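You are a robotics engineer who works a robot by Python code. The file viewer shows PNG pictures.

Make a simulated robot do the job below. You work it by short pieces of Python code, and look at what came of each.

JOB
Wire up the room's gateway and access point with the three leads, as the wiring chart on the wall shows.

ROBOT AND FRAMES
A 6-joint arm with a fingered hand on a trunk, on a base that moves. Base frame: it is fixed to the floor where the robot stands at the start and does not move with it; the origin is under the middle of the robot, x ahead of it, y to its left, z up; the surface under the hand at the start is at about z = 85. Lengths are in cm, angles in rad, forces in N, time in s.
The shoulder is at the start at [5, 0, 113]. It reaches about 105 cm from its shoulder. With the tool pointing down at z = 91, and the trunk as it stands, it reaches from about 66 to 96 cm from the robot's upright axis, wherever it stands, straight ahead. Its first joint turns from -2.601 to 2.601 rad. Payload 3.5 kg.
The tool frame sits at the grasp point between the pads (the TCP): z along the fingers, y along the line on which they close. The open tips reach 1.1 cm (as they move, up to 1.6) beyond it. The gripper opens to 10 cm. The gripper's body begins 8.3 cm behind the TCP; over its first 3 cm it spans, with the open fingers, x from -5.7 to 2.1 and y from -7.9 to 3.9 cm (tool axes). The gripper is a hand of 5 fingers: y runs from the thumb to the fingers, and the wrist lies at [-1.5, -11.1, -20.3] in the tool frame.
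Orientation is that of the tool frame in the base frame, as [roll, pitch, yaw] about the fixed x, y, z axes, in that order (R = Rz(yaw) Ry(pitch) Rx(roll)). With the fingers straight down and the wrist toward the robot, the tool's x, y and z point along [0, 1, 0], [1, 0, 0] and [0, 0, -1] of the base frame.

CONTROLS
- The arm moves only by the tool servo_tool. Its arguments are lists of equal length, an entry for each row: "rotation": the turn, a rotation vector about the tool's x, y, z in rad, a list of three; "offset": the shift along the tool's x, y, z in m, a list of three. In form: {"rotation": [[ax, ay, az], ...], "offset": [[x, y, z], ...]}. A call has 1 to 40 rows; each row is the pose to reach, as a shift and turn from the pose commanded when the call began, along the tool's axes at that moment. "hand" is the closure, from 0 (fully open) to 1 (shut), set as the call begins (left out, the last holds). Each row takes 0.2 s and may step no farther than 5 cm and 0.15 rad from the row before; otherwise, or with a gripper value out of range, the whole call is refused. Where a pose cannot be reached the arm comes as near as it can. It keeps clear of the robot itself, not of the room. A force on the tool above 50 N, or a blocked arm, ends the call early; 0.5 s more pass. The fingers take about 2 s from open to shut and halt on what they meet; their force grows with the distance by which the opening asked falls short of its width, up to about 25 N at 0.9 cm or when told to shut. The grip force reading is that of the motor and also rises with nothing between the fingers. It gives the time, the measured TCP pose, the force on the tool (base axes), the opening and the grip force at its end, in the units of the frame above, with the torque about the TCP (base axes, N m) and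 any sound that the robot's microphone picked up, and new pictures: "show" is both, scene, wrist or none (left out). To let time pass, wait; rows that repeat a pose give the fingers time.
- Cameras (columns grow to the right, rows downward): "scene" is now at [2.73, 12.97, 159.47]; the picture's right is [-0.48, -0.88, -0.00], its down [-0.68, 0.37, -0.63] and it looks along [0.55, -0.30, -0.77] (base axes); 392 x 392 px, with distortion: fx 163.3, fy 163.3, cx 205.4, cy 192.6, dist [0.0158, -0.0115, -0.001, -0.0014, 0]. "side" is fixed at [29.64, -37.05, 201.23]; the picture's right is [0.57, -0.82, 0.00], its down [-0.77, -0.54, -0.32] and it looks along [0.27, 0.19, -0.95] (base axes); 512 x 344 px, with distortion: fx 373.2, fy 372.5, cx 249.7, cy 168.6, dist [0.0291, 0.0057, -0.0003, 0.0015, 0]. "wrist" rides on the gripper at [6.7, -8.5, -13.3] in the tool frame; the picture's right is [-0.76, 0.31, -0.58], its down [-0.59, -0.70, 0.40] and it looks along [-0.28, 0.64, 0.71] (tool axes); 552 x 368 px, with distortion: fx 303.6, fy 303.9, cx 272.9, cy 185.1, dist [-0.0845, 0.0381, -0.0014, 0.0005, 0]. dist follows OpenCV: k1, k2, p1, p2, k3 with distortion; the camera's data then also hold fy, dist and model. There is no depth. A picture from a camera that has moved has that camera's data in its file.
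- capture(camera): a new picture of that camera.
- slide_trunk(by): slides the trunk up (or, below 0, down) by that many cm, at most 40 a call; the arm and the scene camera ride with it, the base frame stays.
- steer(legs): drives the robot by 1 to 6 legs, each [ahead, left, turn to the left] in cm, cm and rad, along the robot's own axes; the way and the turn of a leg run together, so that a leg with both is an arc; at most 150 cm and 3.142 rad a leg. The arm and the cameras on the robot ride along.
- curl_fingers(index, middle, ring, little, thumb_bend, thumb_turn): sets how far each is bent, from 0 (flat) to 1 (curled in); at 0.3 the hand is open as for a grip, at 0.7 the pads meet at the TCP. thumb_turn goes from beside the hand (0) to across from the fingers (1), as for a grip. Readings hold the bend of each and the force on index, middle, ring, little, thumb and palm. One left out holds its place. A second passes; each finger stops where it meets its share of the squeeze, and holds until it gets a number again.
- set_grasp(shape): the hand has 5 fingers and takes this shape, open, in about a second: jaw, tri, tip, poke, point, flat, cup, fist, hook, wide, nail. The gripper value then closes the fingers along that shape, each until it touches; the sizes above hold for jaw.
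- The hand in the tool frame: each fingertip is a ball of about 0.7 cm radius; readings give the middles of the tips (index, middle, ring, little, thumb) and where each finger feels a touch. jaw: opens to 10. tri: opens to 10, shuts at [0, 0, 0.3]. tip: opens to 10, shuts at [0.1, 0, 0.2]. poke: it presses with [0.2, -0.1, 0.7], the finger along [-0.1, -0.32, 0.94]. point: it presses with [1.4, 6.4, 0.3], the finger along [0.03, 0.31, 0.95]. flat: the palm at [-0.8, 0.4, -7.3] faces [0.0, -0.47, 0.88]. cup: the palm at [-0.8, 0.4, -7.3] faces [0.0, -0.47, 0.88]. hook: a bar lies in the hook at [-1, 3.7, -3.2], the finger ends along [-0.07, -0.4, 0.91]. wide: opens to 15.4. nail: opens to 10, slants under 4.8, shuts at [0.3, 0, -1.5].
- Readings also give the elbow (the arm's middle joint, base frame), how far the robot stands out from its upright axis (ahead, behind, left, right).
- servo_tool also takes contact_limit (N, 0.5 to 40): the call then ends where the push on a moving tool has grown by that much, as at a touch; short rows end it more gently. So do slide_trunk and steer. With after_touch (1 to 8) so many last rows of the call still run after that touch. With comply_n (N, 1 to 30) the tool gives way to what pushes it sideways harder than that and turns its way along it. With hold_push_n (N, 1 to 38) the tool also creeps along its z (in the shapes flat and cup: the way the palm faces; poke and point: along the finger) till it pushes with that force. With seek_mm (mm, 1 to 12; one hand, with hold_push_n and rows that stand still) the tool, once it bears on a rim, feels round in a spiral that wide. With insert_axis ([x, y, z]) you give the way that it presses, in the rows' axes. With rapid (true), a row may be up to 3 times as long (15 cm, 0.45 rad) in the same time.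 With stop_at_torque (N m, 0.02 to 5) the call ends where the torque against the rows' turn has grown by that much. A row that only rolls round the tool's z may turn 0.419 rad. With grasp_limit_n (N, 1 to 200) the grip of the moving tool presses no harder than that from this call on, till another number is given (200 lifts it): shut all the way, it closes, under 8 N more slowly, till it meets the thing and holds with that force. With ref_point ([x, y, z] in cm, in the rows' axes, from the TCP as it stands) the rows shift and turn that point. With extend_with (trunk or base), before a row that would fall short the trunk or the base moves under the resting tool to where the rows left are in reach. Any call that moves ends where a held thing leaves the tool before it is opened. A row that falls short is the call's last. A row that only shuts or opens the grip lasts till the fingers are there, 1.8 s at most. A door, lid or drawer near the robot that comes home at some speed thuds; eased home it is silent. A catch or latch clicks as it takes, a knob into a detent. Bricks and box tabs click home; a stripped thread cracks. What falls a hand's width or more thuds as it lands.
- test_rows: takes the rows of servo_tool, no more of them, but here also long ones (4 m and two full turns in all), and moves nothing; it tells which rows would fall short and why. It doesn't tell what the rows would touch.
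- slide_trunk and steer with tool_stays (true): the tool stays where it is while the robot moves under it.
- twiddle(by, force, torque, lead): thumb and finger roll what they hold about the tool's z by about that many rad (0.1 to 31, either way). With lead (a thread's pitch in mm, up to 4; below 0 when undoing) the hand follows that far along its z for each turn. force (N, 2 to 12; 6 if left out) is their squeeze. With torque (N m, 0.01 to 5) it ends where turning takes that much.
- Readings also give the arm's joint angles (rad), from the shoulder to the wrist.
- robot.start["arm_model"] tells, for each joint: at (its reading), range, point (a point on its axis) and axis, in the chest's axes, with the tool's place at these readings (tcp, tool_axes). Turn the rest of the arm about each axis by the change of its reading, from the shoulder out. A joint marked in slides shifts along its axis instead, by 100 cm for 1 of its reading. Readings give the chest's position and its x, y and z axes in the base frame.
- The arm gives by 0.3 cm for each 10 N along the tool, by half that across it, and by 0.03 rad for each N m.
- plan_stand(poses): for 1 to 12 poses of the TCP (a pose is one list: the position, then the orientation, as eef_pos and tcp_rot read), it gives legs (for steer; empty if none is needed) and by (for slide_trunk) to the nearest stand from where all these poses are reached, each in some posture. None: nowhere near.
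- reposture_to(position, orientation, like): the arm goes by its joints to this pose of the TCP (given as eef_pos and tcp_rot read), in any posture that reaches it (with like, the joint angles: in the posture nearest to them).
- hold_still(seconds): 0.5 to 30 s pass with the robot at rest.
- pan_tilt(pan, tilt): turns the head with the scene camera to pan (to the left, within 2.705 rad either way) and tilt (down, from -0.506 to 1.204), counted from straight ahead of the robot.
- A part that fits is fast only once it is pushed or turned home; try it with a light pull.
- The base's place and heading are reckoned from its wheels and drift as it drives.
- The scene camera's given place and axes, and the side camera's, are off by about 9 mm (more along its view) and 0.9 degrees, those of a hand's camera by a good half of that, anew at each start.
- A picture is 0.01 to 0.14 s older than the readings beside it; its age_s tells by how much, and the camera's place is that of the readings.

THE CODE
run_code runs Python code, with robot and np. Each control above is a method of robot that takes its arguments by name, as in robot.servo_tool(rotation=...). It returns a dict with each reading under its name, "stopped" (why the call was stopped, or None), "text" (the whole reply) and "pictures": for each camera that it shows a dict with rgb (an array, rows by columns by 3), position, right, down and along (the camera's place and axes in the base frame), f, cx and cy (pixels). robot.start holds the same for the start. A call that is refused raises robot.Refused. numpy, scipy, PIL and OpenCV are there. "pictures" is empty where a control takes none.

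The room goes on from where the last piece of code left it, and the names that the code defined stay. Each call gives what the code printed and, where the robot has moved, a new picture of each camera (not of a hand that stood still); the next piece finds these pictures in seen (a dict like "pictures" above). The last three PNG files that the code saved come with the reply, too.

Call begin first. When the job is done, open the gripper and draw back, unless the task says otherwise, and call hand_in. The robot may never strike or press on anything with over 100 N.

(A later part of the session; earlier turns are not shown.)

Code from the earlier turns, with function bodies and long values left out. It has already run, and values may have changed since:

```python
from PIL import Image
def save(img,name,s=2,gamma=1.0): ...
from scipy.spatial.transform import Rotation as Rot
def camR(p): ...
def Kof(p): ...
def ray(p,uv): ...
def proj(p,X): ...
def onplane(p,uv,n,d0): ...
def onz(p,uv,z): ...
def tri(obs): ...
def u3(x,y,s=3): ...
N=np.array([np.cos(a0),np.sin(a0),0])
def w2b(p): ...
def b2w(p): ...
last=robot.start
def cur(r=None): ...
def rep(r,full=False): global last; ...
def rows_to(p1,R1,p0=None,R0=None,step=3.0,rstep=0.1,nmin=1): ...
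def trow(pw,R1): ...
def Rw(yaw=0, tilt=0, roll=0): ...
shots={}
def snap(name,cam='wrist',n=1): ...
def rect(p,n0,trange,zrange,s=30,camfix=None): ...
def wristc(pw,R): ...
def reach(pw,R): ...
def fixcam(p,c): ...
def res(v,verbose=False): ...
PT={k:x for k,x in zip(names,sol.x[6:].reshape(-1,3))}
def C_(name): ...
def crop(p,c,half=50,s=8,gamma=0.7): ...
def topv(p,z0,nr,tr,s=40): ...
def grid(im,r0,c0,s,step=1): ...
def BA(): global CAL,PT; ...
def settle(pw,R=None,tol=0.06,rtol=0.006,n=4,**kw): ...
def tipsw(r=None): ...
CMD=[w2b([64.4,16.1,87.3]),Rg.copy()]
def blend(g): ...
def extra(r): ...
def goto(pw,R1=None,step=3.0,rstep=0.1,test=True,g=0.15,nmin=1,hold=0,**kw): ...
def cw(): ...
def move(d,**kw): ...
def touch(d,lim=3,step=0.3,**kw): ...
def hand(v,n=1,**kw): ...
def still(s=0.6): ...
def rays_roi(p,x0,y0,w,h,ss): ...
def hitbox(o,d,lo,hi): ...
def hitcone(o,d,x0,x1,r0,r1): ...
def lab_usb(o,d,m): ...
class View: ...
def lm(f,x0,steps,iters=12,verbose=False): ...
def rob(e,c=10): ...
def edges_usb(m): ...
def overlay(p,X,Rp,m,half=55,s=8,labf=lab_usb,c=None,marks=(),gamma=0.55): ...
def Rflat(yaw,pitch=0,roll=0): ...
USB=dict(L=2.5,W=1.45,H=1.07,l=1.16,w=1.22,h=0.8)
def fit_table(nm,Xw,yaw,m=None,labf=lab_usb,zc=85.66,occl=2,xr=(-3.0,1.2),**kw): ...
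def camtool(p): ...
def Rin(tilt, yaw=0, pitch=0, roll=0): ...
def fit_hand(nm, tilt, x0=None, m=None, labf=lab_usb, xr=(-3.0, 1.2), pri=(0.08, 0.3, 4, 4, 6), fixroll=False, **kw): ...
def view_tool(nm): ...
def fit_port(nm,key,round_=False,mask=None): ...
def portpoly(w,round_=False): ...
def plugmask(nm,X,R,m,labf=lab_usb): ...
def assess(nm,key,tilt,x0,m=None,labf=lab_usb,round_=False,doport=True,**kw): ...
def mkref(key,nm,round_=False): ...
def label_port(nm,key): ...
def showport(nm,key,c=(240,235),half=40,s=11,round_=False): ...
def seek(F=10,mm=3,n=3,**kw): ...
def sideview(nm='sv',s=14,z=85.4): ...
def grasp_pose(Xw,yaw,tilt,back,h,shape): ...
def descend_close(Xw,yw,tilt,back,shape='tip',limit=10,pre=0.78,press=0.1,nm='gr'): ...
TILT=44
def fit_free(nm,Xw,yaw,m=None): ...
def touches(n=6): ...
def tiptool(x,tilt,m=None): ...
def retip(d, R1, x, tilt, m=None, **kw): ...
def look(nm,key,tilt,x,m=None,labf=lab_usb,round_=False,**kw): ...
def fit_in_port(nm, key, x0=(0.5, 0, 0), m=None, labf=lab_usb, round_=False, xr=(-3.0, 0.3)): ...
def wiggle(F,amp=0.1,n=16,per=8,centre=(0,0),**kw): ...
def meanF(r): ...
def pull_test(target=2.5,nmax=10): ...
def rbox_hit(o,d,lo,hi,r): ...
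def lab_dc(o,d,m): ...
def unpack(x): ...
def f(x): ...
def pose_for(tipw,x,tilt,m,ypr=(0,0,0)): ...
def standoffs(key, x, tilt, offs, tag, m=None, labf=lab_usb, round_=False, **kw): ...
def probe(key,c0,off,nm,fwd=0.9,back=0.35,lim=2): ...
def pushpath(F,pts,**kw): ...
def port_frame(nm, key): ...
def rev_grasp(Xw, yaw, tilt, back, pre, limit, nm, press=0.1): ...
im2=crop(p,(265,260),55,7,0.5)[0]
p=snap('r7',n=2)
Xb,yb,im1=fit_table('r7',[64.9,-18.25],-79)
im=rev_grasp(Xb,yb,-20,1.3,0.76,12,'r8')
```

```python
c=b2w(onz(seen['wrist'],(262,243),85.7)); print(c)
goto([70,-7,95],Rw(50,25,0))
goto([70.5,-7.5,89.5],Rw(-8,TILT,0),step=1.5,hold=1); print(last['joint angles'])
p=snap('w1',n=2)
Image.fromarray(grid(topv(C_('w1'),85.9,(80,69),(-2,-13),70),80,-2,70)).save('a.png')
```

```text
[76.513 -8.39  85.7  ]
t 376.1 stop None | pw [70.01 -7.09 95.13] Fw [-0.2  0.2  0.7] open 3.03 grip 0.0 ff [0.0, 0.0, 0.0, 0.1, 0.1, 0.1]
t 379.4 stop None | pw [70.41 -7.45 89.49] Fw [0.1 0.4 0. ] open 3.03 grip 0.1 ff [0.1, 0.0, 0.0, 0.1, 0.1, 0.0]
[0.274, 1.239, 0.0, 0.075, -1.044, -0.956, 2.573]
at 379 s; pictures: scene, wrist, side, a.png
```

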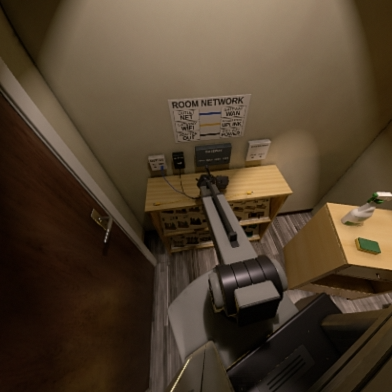

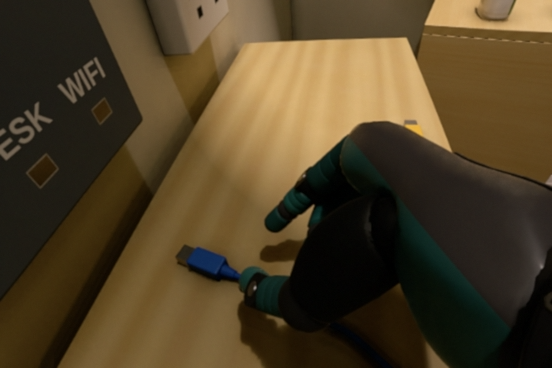

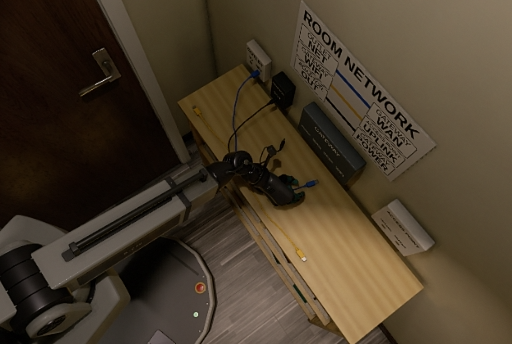

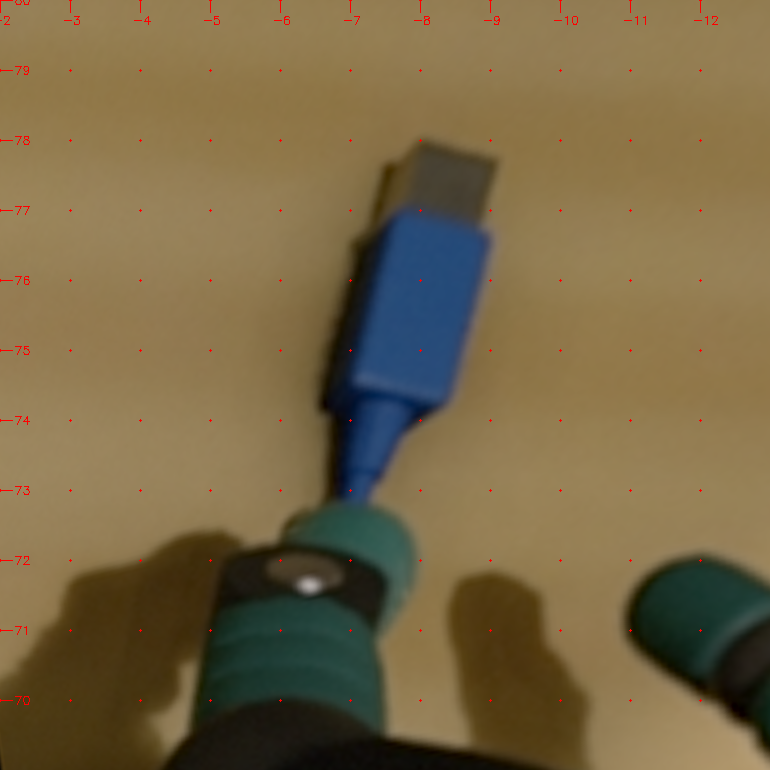

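```python
Xw,yw,im0=fit_table('w1',[76.65,-8.15],-13)
pw,R=grasp_pose(Xw,yw,TILT,1.65,3.0,'tip'); goto(pw,R,step=1,hold=1,hand=0.72)
p=snap('w2',n=2)
Xw2,yw2,im1=fit_table('w2',Xw,yw)
Xw=(Xw+Xw2)/2; yw=(yw+yw2)/2
im=descend_close(Xw,yw,TILT,1.65,limit=13,pre=0.78,press=0.16,nm='w3')
Image.fromarray(im).save('a.png')
move([0,0,1.5],step=0.4,hold=2)
p=snap('w4',n=2)
def x_init(tilt,back,m=None):
    mid=Rin(tilt).T@np.array(last['fingertips'])[[0,4]].mean(0); return [mid[0]+back,mid[1],mid[2]-0.25,0,0,0]
xh,Xh,Rh,im2=fit_hand('w4',TILT,x_init(TILT,1.65)); Image.fromarray(im2).save('b.png')
```

```text
w1 plug [76.687 -8.147 85.66 ] yaw -13.9 rms 4.77
t 381.0 stop None | pw [74.87 -7.68 88.29] Fw [ 0.1 -0.3 -0.2] open 3.05 grip 0.0 ff [0.1, 0.0, 0.0, 0.0, 0.0, 0.1]
w2 plug [76.775 -8.233 85.66 ] yaw -13.8 rms 3.83
t 381.7 stop None | pw [74.75 -7.59 87.32] Fw [1.1 0.2 0.1] open 3.05 grip 0.1 ff [0.1, 0.1, 0.0, 0.0, 0.0, 0.0]
t 383.0 stop None | pw [74.75 -7.59 87.35] Fw [0.  0.5 0.3] open 2.53 grip 0.1 ff [0.0, 0.0, 0.0, 0.0, 0.1, 0.1]
   >> ['mean force: [0.13, -0.26, -0.09]']
t 386.3 stop stopped in row 14: the force on the tool changed by as much as was asked; the commanded pose now lies on the row's line, as far along as the tool got | pw [74.85 -7.81 86.11] Fw [0.6 0.5 1.2] open 2.57 grip 0.1 ff [0.0, 0.0, 0.0, 0.0, 1.0, 0.0]
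   >> ['touch: [-, -, -, -, [-0.49, -1.92, 1.16]]']
t 387.1 stop None | pw [74.75 -7.64 86.03] Fw [-1.5  1.   4.9] open 2.66 grip 0.1 ff [0.0, 0.0, 0.1, 0.0, 5.2, 0.0]
   >> ['mean force: [-0.85, 1.03, 4.89]', 'touch: [-, -, -, -, [-0.42, -1.82, 1.13]]']
[[74.528 -9.336 85.749]
 [75.389 -5.963 85.994]]
t 389.6 stop None | pw [74.9  -7.74 86.06] Fw [0.3 0.5 3.4] open 0.97 grip 12.8 ff [12.7, 0.1, 0.1, 0.1, 14.5, 0.0]
   >> ['mean force: [0.27, 0.75, 3.91]', 'touch: [[0.14, 0.89, 0.33], -, -, -, [0.17, -0.64, 0.38]]']
[[0.1, 1.41, 0.24], [-0.8, -1.56, -4.66], [-2.24, -1.93, -5.34], [-3.24, -1.82, -6.15], [0.32, -1.04, 0.34]] [[74.794 -9.168 85.964]
 [75.602 -6.844 86.034]]
t 391.0 stop None | pw [74.94 -7.77 87.43] Fw [ 0.5 -0.4 -0.4] open 1.53 grip 5.9 ff [5.3, 0.0, 0.1, 0.1, 5.4, 0.1]
   >> ['mean force: [0.0, -0.37, 0.49]', 'touch: [[0.02, 1.03, 0.36], -, -, -, [0.05, -0.41, 0.31]]']
w4 in hand [ 1.76 -0.15 -0.41  1.99 -0.61  0.83] sd [0.01 0.01 0.02 0.31 0.44 0.55] rms 3.72 pinch in plug [-1.46 -0.01  0.27] tip [ 2.92 -0.11 -0.42]
at 391 s; pictures: scene, wrist, side, a.png, b.png
```

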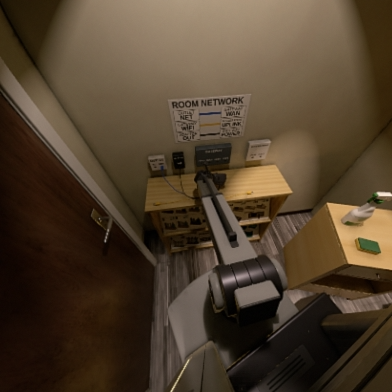

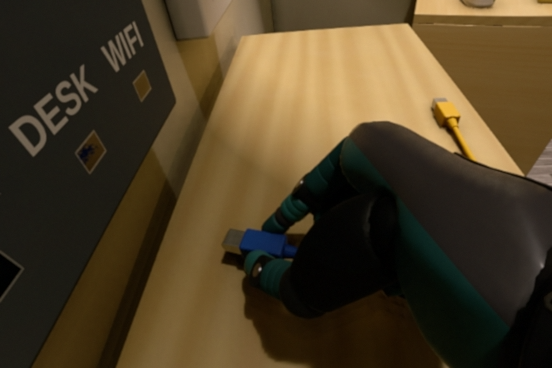

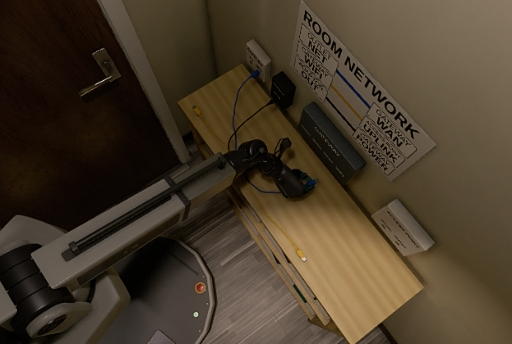

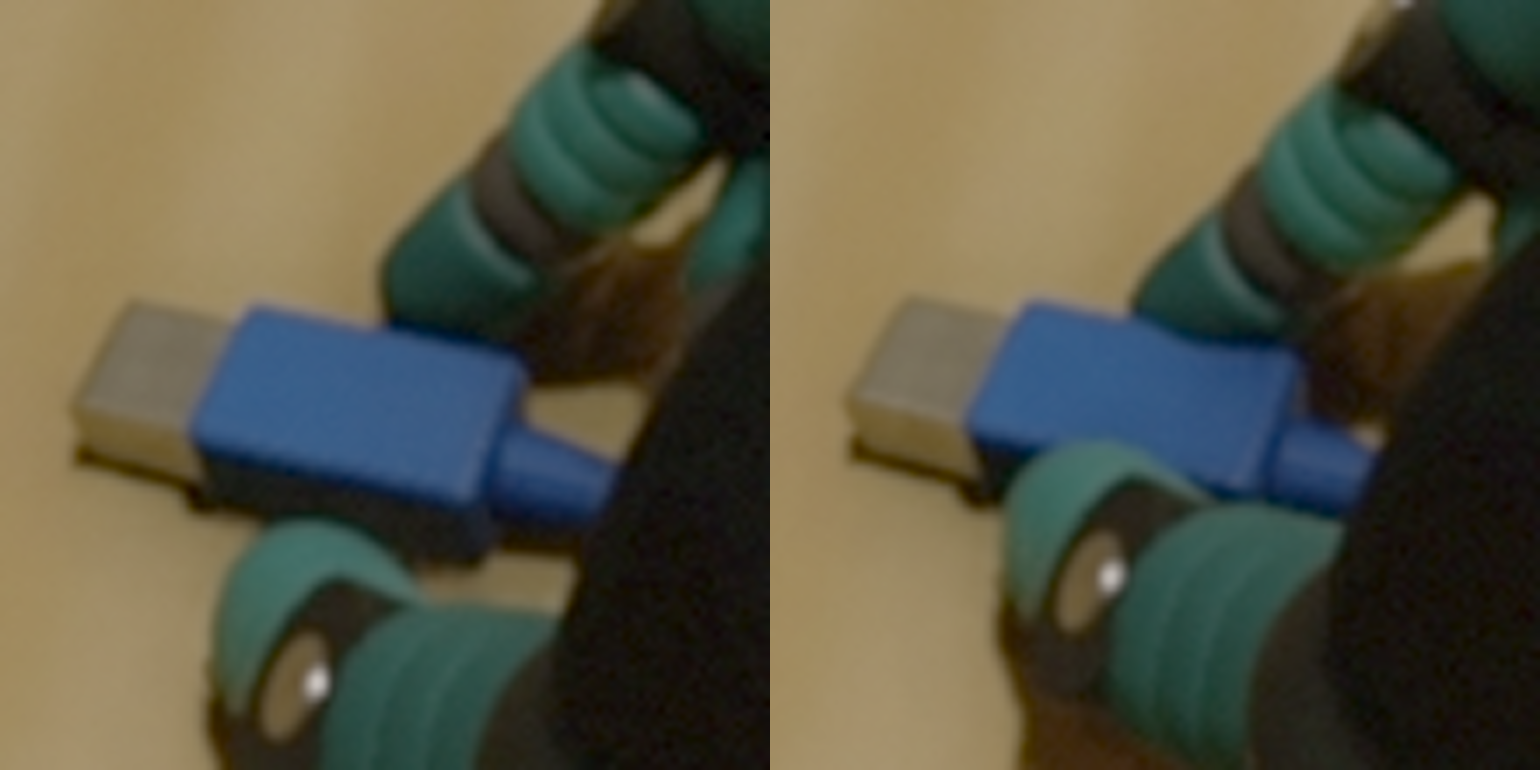

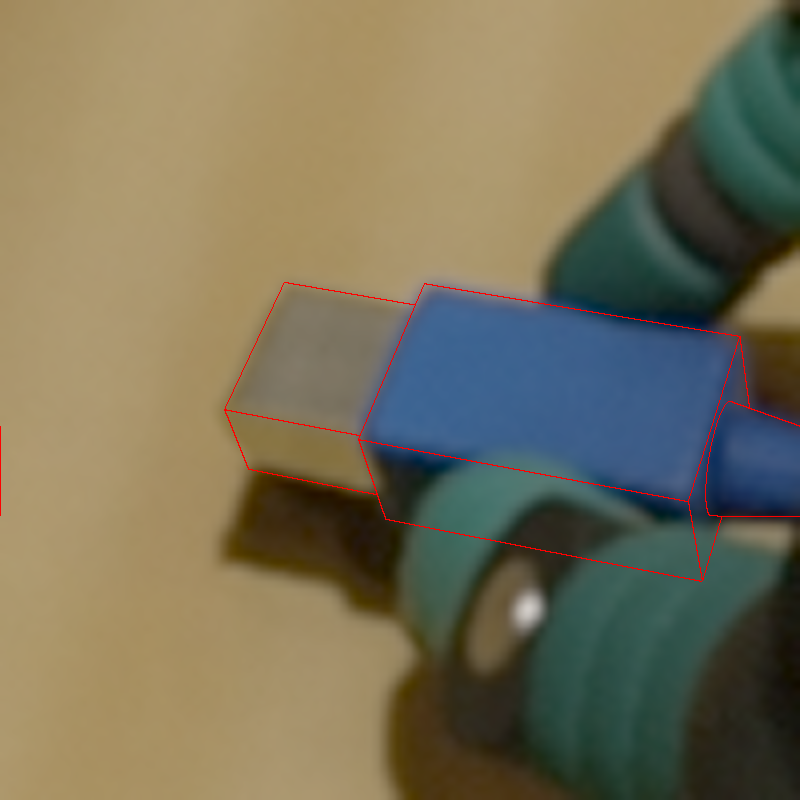

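```python
goto([74,-5,92],Rw(-7,TILT,0),step=0.7,rstep=0.03)
goto([74.5,-0.8,96.2],Rw(0,TILT-1,0),step=0.7,rstep=0.03,hold=2)
p=snap('w5',n=2)
xh,Xh,Rh,im2=fit_hand('w5',TILT,xh)
xh,err,im=standoffs('WAN',xh,TILT,[1.6,1.1,0.6],'wo')
Image.fromarray(im).save('a.png')
```

```text
t 392.9 stop None | pw [73.88 -4.99 92.  ] Fw [0.1 0.6 0.1] open 1.41 grip 5.6 ff [5.0, 0.0, 0.0, 0.0, 5.2, 0.0]
   >> ['touch: [[0.12, 0.87, 0.24], -, -, -, [0.21, -0.61, 0.36]]']
t 395.2 stop None | pw [74.51 -0.84 96.3 ] Fw [-0.4  0.4 -0.7] open 1.41 grip 5.8 ff [5.0, 0.0, 0.0, 0.1, 5.0, 0.1]
   >> ['mean force: [0.31, 0.17, 0.02]', 'touch: [[0.09, 0.96, 0.3], -, -, -, [0.19, -0.52, 0.29]]']
w5 in hand [ 1.89 -0.32 -0.5  -3.91 -0.57 -1.58] sd [0.01 0.02 0.02 0.32 0.47 0.52] rms 3.89 pinch in plug [-1.55  0.05  0.39] tip [ 3.05 -0.4  -0.51]
t 396.7 stop None | pw [76.23 -0.79 96.31] Fw [0.4 0.4 1.1] open 1.41 grip 5.6 ff [5.1, 0.0, 0.0, 0.1, 5.2, 0.1]
   >> ['mean force: [-0.35, -0.07, 0.32]', 'touch: [[0.19, 0.91, 0.34], -, -, -, [0.19, -0.52, 0.36]]']
wo0 in hand [ 1.89 -0.31 -0.47 -4.08 -0.37 -0.61] sd [0.01 0.02 0.03 0.39 0.55 0.56] rms 3.76 pinch in plug [-1.52  0.03  0.4 ] tip [ 3.05 -0.39 -0.48]
port seen-known [0.   0.09 0.04] across 0.06 along -0.08 | tip [79.19 -0.74 95.8 ] target-tip [ 1.53 -0.13  0.02] ypr [-0.4  0.4  1.1]
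t 398.1 stop None | pw [76.71 -0.73 96.23] Fw [-0.1 -0.5  0.1] open 1.41 grip 6.2 ff [5.1, 0.0, 0.0, 0.1, 5.1, 0.1]
   >> ['mean force: [-0.17, -0.27, 0.05]', 'touch: [[0.18, 0.91, 0.22], -, -, -, [0.16, -0.56, 0.29]]']
wo1 in hand [ 1.89 -0.31 -0.47 -4.51 -0.63 -0.8 ] sd [0.01 0.02 0.03 0.35 0.5  0.57] rms 3.76 pinch in plug [-1.52  0.03  0.39] tip [ 3.05 -0.4  -0.48]
port seen-known [0.   0.05 0.26] across -0.09 along -0.25 | tip [79.76 -0.84 95.86] target-tip [ 0.96 -0.16  0.02] ypr [-0.7  0.   0.8]
t 399.3 stop None | pw [77.09 -0.72 96.25] Fw [ 0.   0.  -0.4] open 1.41 grip 5.5 ff [5.1, 0.1, 0.1, 0.1, 5.1, 0.0]
   >> ['mean force: [-0.59, 0.03, 0.3]', 'touch: [[0.12, 0.86, 0.39], -, -, -, [0.22, -0.63, 0.32]]']
wo2 in hand [ 1.89 -0.3  -0.45 -4.37 -0.22 -0.6 ] sd [0.01 0.02 0.02 0.34 0.48 0.53] rms 3.61 pinch in plug [-1.52  0.02  0.39] tip [ 3.04 -0.39 -0.46]
port seen-known [0.   0.06 0.16] across -0.02 along -0.17 | tip [80.19 -0.8  95.94] target-tip [ 0.54 -0.15 -0.08] ypr [-0.6  0.5  1.1]
errs [[-0.07, -0.13, 0.02], [-0.14, -0.16, 0.02], [-0.06, -0.15, -0.08]] mean [-0.09 -0.15 -0.01]
at 400 s; pictures: scene, wrist, side, a.png
```

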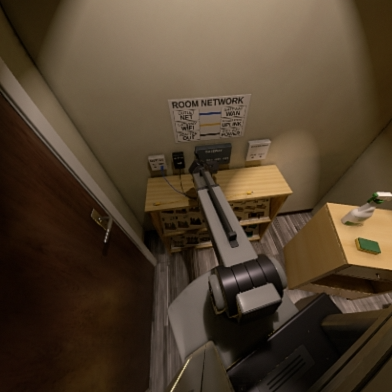

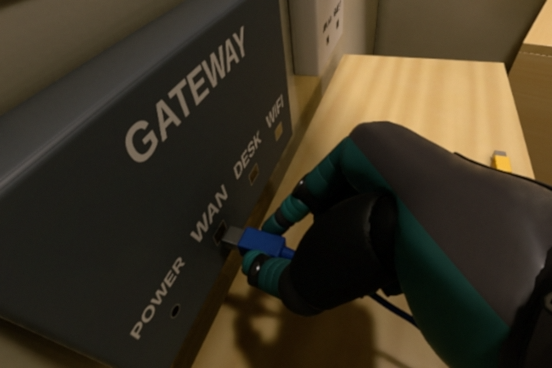

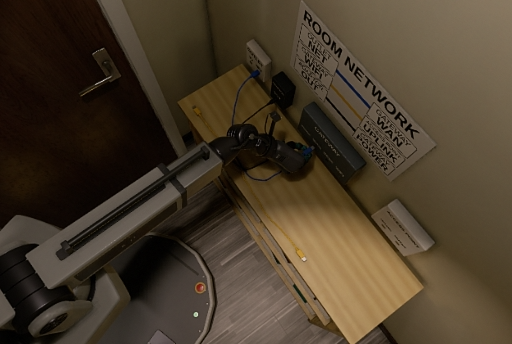

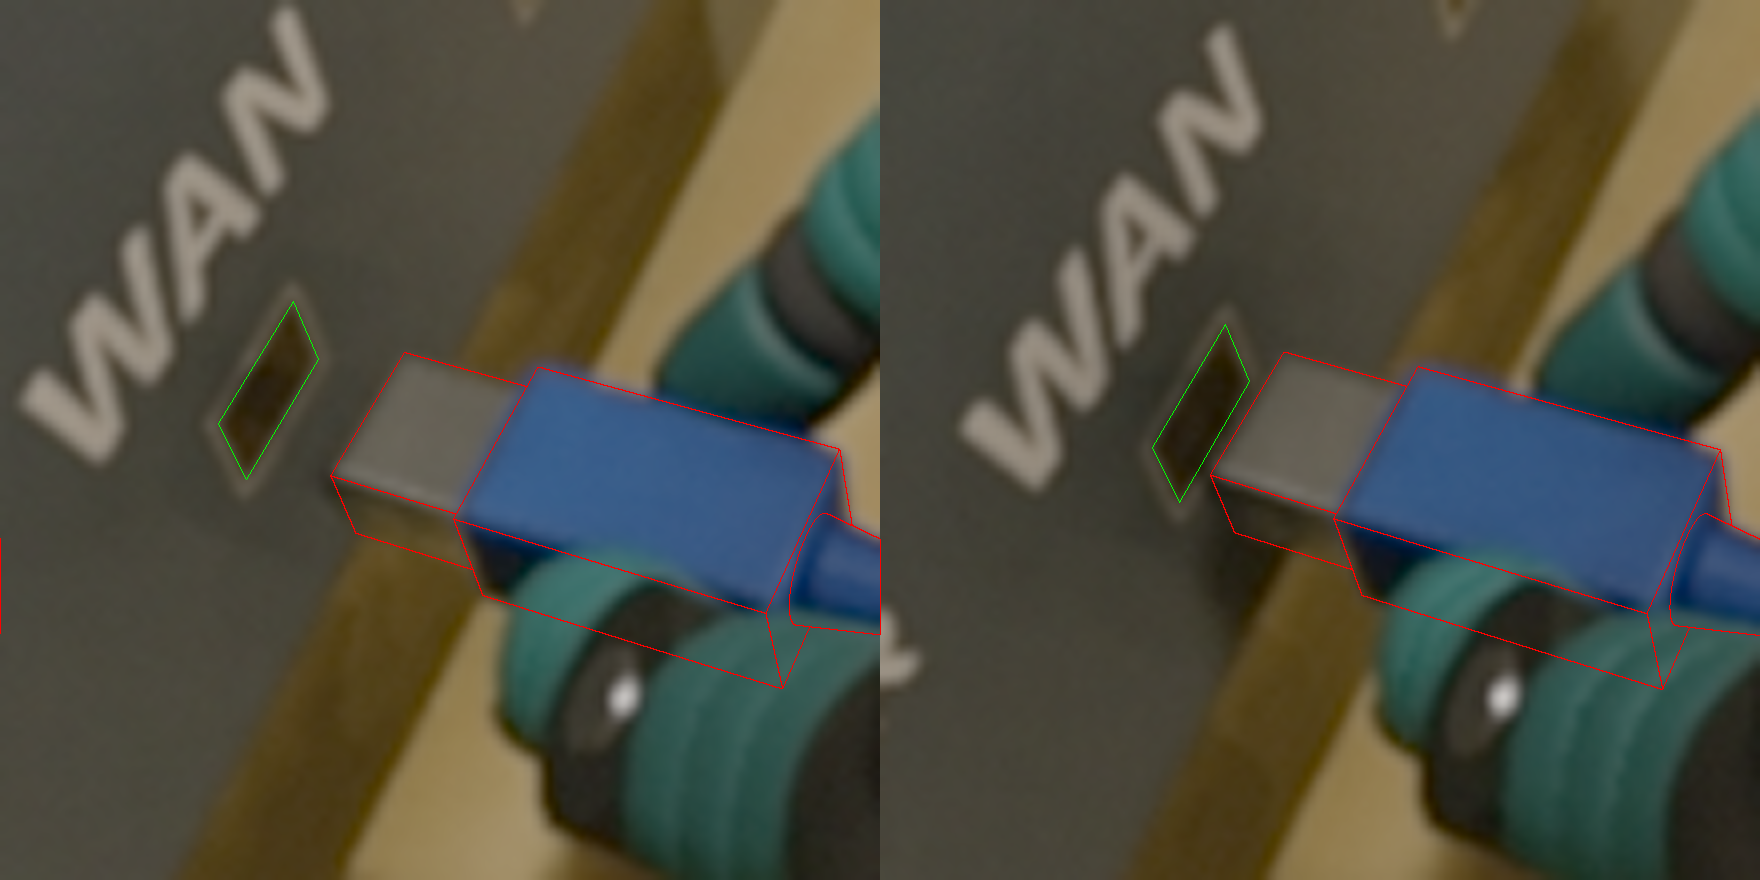

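```python
move([0,-0.17,-0.06],g=0,hold=2)
c0=cw().copy()
r=touch([1.1,0,0],2.5,0.06,g=0)
r=still(0.5)
p=snap('wo3',n=3)
xh2,d,e,im2=look('wo3','WAN',TILT,xh)
Image.fromarray(np.hstack([crop(p,(240,238),45,9,0.5)[0],im2])).save('a.png')
```

```text
t 400.2 stop None | pw [77.08 -0.84 96.35] Fw [ 0.3 -1.4 -0.1] open 1.41 grip 6.0 ff [5.1, 0.1, 0.0, 0.0, 5.1, 0.0]
   >> ['mean force: [-0.11, 0.25, -0.43]', 'touch: [[0.14, 0.88, 0.31], -, -, -, [0.23, -0.57, 0.31]]']
t 404.3 stop stopped in row 17: the force on the tool changed by as much as was asked; the commanded pose now lies on the row's line, as far along as the tool got | pw [77.82 -0.82 96.19] Fw [-2.2  0.2  0. ] open 1.31 grip 8.0 ff [7.5, 0.0, 0.0, 0.0, 7.3, 0.1]
   >> ['touch: [[0.15, 0.88, 0.32], -, -, -, [0.3, -0.61, 0.31]]']
t 404.8 stop None | pw [77.83 -0.81 96.18] Fw [-1.6 -0.3 -0.6] open 1.81 grip 6.1 ff [5.3, 0.0, 0.0, 0.1, 5.3, 0.0]
   >> ['mean force: [-1.33, 0.09, -0.05]', 'touch: [[0.12, 0.84, 0.32], -, -, -, [0.3, -0.53, 0.33]]']
wo3 in hand [ 1.85 -0.31 -0.41 -3.92  0.34 -2.05] sd [0.01 0.02 0.02 0.4  0.59 0.68] rms 3.43 pinch in plug [-1.47  0.03  0.36] tip [ 3.   -0.39 -0.41]
label port [0.   0.15 0.08] cc 0.96 | port-tip [-0.12  0.08  0.01] port - tip ray on face [ 0.   -0.04 -0.21] ypr [-0.2  1.1 -0.3]
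at 405 s; pictures: scene, wrist, side, a.png
```

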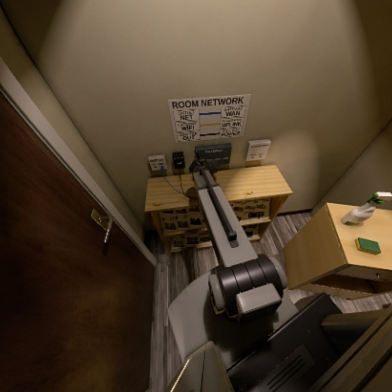

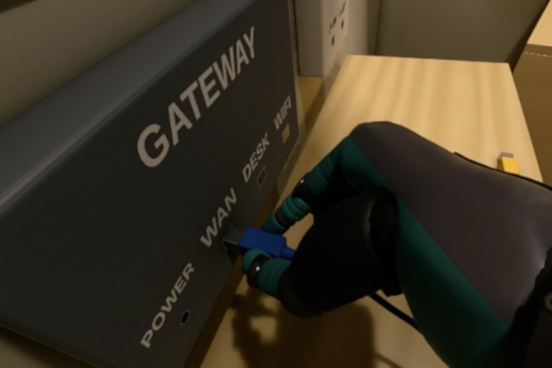

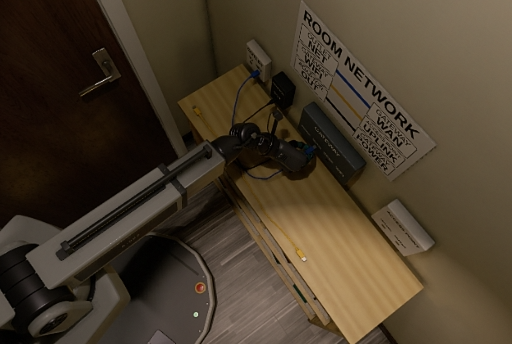

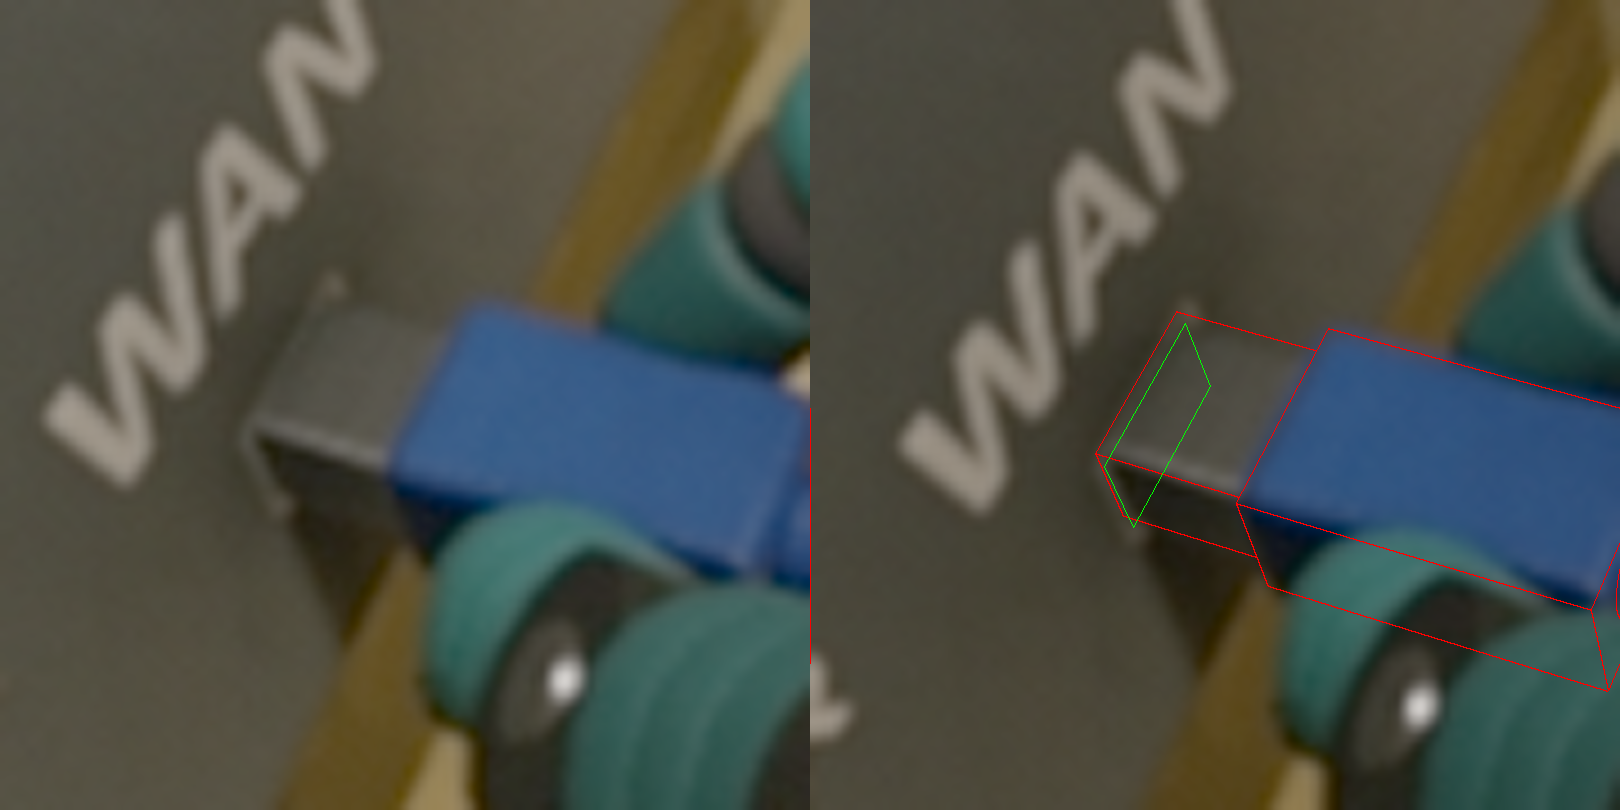

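```python
CMD[0]=w2b([cw()[0],(cw()[1]+c0[1])/2,(cw()[2]+c0[2])/2]) if False else CMD[0]
r=wiggle(4,0.07,n=12,per=6); print(r['fingertips'])
p=snap('wo4',n=3)
def anchored(nm,key):
    # this picture's camera, shifted across the line of sight so that the known port falls where its label says
    q=C_(nm); w,c=label_port(nm,key); o=np.array(q['position']); d=w2b(w)-o; d/=np.linalg.norm(d); e=PT[key]-o; sh=e-d*(e@d)
    q=dict(q); q['position']=o+sh; return q,sh,c
def fit_in_port(nm,key,x0=(0.5,0,0),m=None,labf=lab_usb,round_=False,xr=(-3.0,0.3)):
    m=m or USB; q,sh,c=anchored(nm,key); w=b2w(PT[key]); x=np.array(list(x0)[:3]+[0,0],float)
    def pose(x): R=Rflat(x[1],x[2]); return w2b(w+[0,x[3],x[4]])-R[:,0]*x[0],R
    def mod(x): mm=dict(m); mm['l']=max(x[0],0.02)+(0.15 if round_ else 0); return mm
    for pad in (6,4):
        v=View(q,*pose(x),mod(x),labf,pad=pad,occl=2,xr=xr)
        x,r,sd=lm(lambda x:np.r_[rob(v.res(*pose(x),mod(x))),x[3:]/0.03*40,x[1:3]*5],x,[0.04,1,1,0.03,0.03],12)
    X,R=pose(x); pt,Rt=view_tool(nm); tips=np.array(shots[nm]['tips'])[[0,4]]@Rt.T+pt+sh
    print(nm,'gap,yaw,pitch',x.round(2),'cc %.2f'%c,'tips in plug frame',((tips-X)@R).round(2).tolist())
    return x,overlay(q,X,R,mod(x),45,9,labf,marks=[portpoly(w,round_)])
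x,im1=fit_in_port('wo4','WAN',[0.7,0,0])
Image.fromarray(np.hstack([crop(p,(245,238),45,9,0.5)[0],im1])).save('a.png')
```

```text
t 407.8 stop None | pw [77.96 -0.74 96.21] Fw [-3.4 -0.1  0.5] open 1.27 grip 12.9 ff [11.8, 0.1, 0.0, 0.0, 11.9, 0.1]
   >> ['mean force: [-3.55, 1.48, 0.54]', 'touch: [[0.12, 0.92, 0.29], -, -, -, [0.18, -0.62, 0.11]]']
[[0.09, 1.25, 0.35], [-0.82, -1.57, -4.91], [-2.25, -1.98, -5.54], [-3.2, -1.74, -6.32], [0.32, -1.08, 0.3]]
wo4 gap,yaw,pitch [ 1.02  0.36  1.32 -0.03  0.02] cc 0.95 tips in plug frame [[-1.46, -1.05, 0.27], [-1.46, 1.27, 0.53]]
at 408 s; pictures: scene, wrist, side, a.png
```

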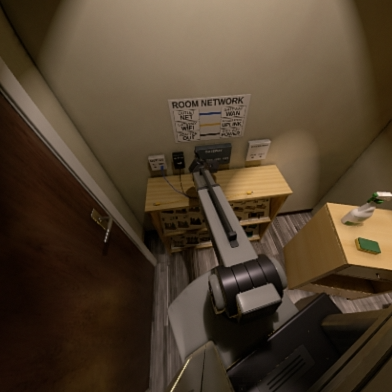

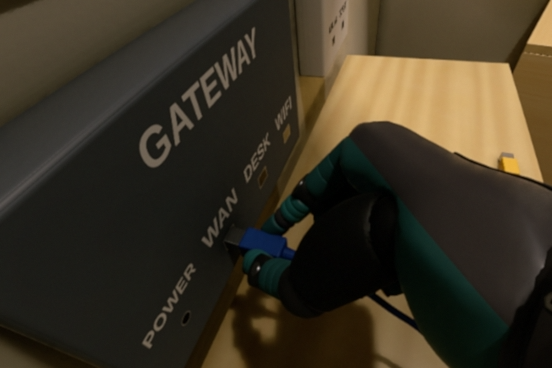

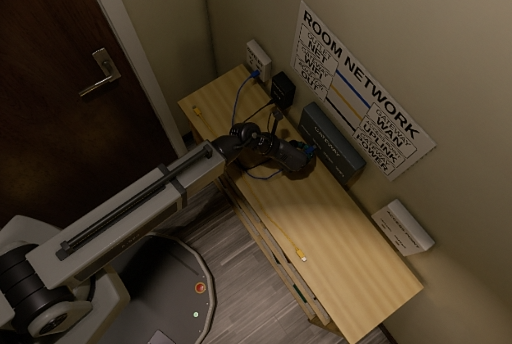

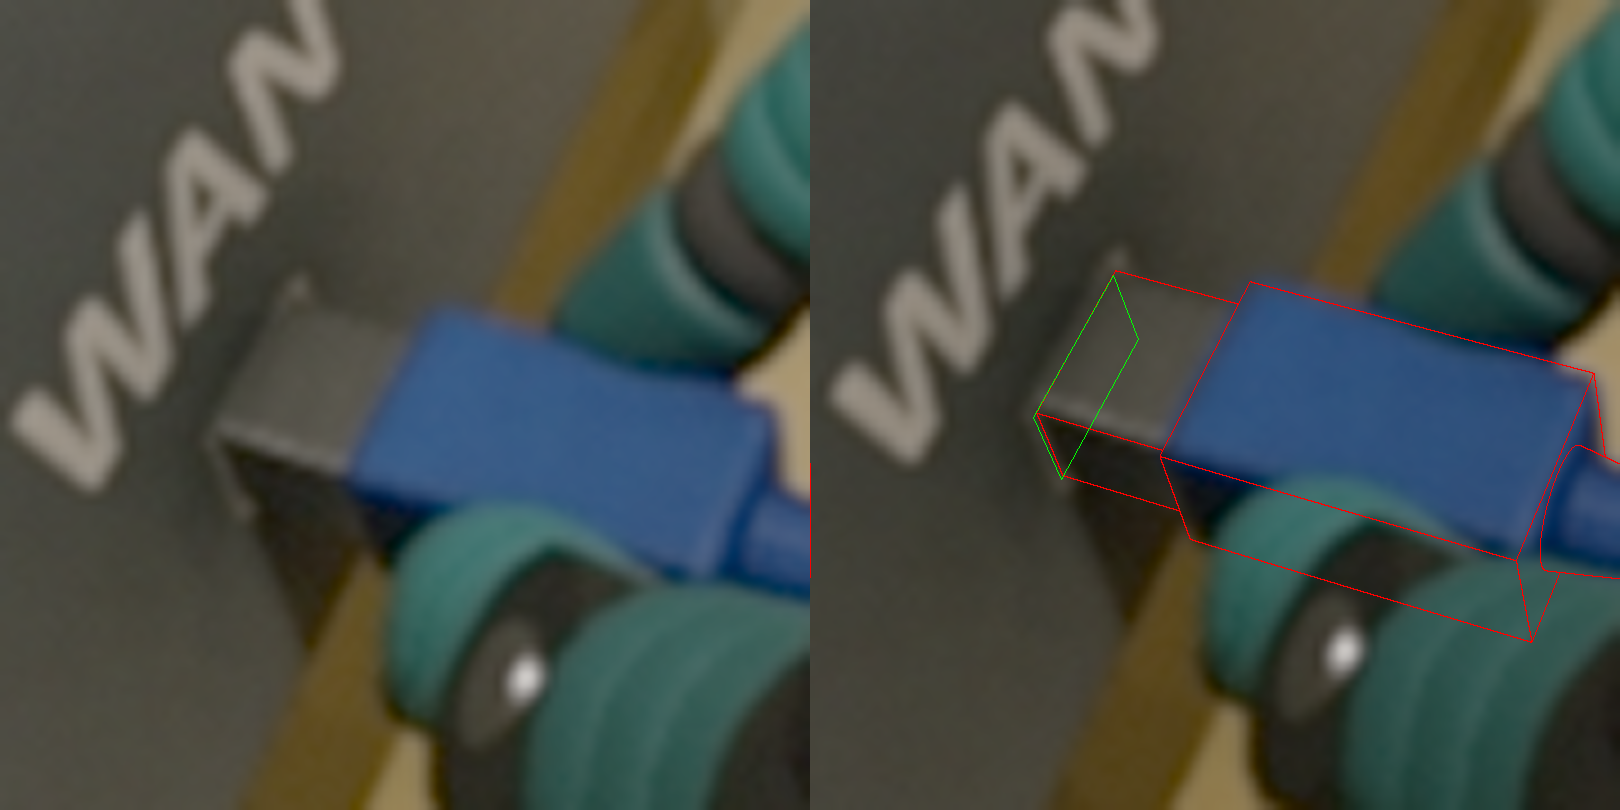

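```python
def rock(F,x,tilt,seq,m=None,**kw):
    # seq of (dt,dz,roll deg) about the plug's axis; ends where the last entry says
    p0,R0=CMD; c=p0+R0@(Rin(tilt)@x[:3]); ro=[];of=[]
    for a,b,rl in seq:
        Q=Rot.from_rotvec(N*np.radians(rl)).as_matrix(); p1=c+Q@(p0-c)+w2b([0,a,b]); R1=Q@R0
        ro.append(Rot.from_matrix(R0.T@R1).as_rotvec().tolist()); of.append((R0.T@(p1-p0)/100).tolist())
    r=rep(robot.servo_tool(rotation=ro,offset=of,hold_push_n=F,insert_axis=(R0.T@N).tolist(),**kw)); extra(r)
    w=b2w(p1); CMD[0]=w2b([b2w(cur()[0])[0]+F*0.02,w[1],w[2]]); CMD[1]=R1; return r
r=rock(3.5,xh,TILT,[(0,0,-1.5),(0,0,-3),(0,0,-4.5),(0,0,-4.5),(0.06,0,-4.5),(0,-0.08,-4.5),(-0.06,0,-4.5),(0,0,-4.5),(0,0,-4.5)])
p=snap('wo5',n=3)
x,im1=fit_in_port('wo5','WAN',x)
Image.fromarray(np.hstack([crop(p,(245,238),45,9,0.5)[0],im1])).save('a.png')
```

```text
t 409.8 stop None | pw [78.15 -0.77 96.26] Fw [-2.9 -0.1 -0.1] open 1.6 grip 12.4 ff [11.6, 0.1, 0.0, 0.0, 11.4, 0.1]
   >> ['touch: [[0.08, 0.95, 0.24], -, -, -, [0.29, -0.64, 0.36]]']
wo5 gap,yaw,pitch [ 0.89  0.38  2.08 -0.01  0.01] cc 0.91 tips in plug frame [[-1.44, -1.19, 0.34], [-1.43, 1.28, 0.38]]
at 410 s; pictures: scene, wrist, side, a.png
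```

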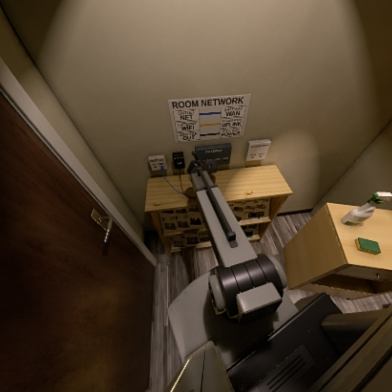

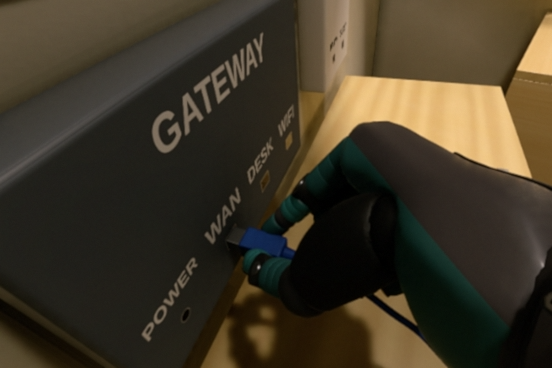

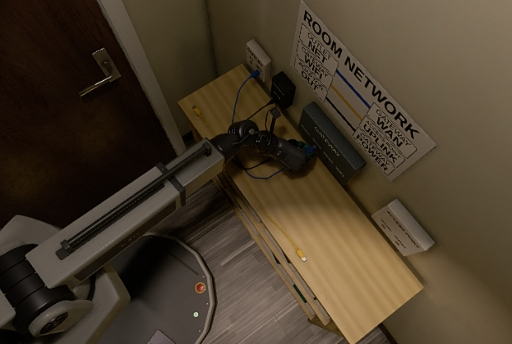

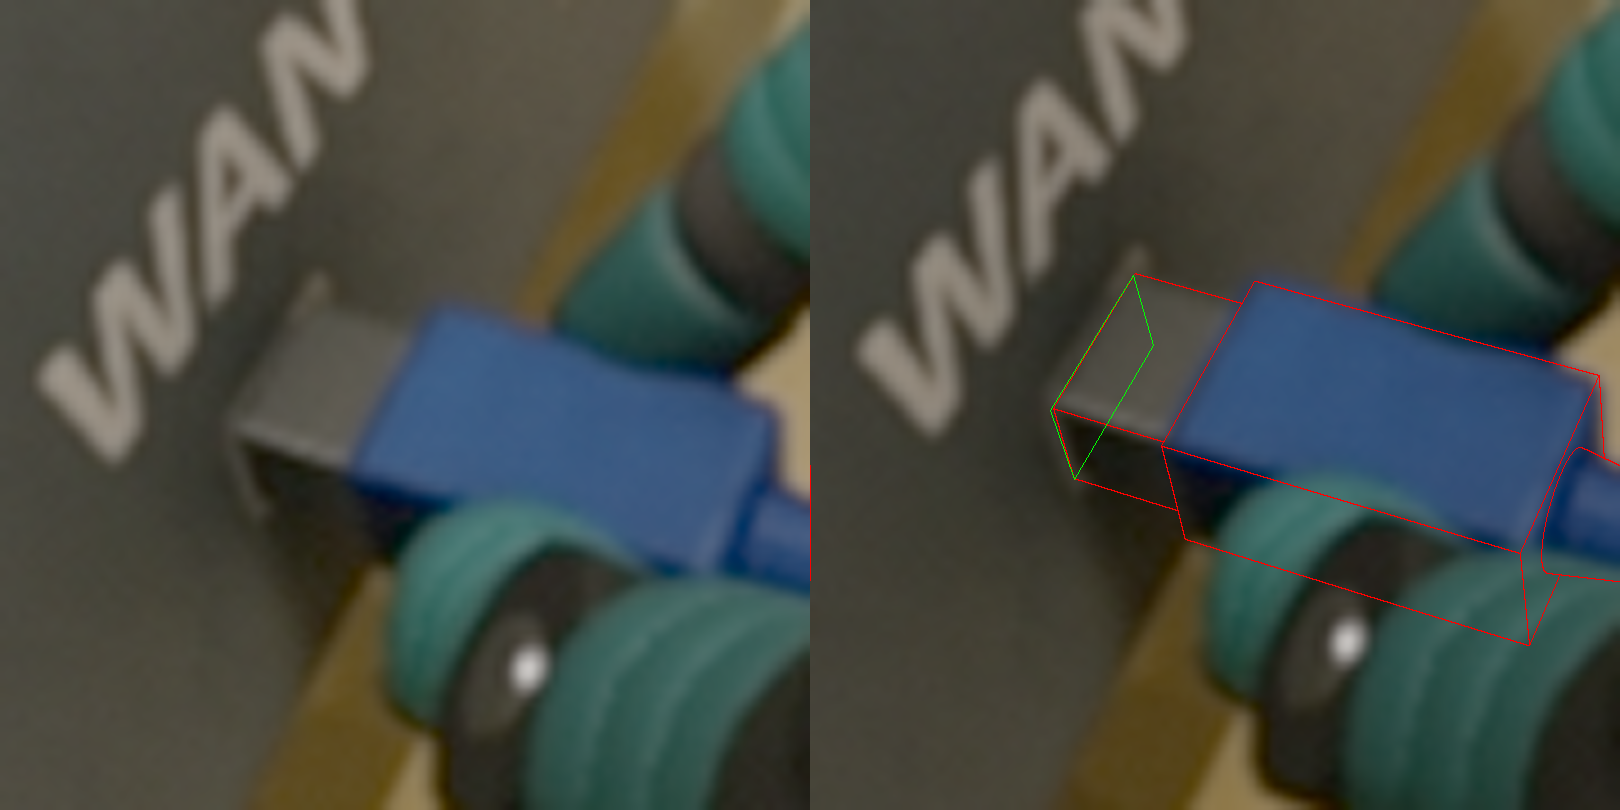

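```python
r=rock(6,xh,TILT,[(0,0.03,0.5),(0,0.06,1),(0.04,0.06,1),(0,0.06,1),(-0.04,0.06,1),(0,0.06,1),(0,0.06,1),(0,0.06,1)],grasp_limit_n=16)
p=snap('wo6',n=3)
x,im1=fit_in_port('wo6','WAN',[0.7,0,1])
Image.fromarray(np.hstack([crop(p,(245,238),45,9,0.5)[0],im1])).save('a.png')
```

```text
t 411.6 stop None | pw [78.28 -0.85 96.31] Fw [-3.4  1.  -0.9] open 0.85 grip 16.0 ff [14.2, 0.2, 0.1, 0.0, 14.4, 0.1]
   >> ['mean force: [-2.78, 1.07, -0.51]', 'touch: [[0.07, 0.84, 0.3], -, -, -, [0.39, -0.58, 0.28]]']
wo6 gap,yaw,pitch [ 0.63  0.27  1.16 -0.02  0.02] cc 0.94 tips in plug frame [[-1.45, -1.12, 0.35], [-1.5, 1.28, 0.47]]
at 412 s; pictures: scene, wrist, side, a.png
```

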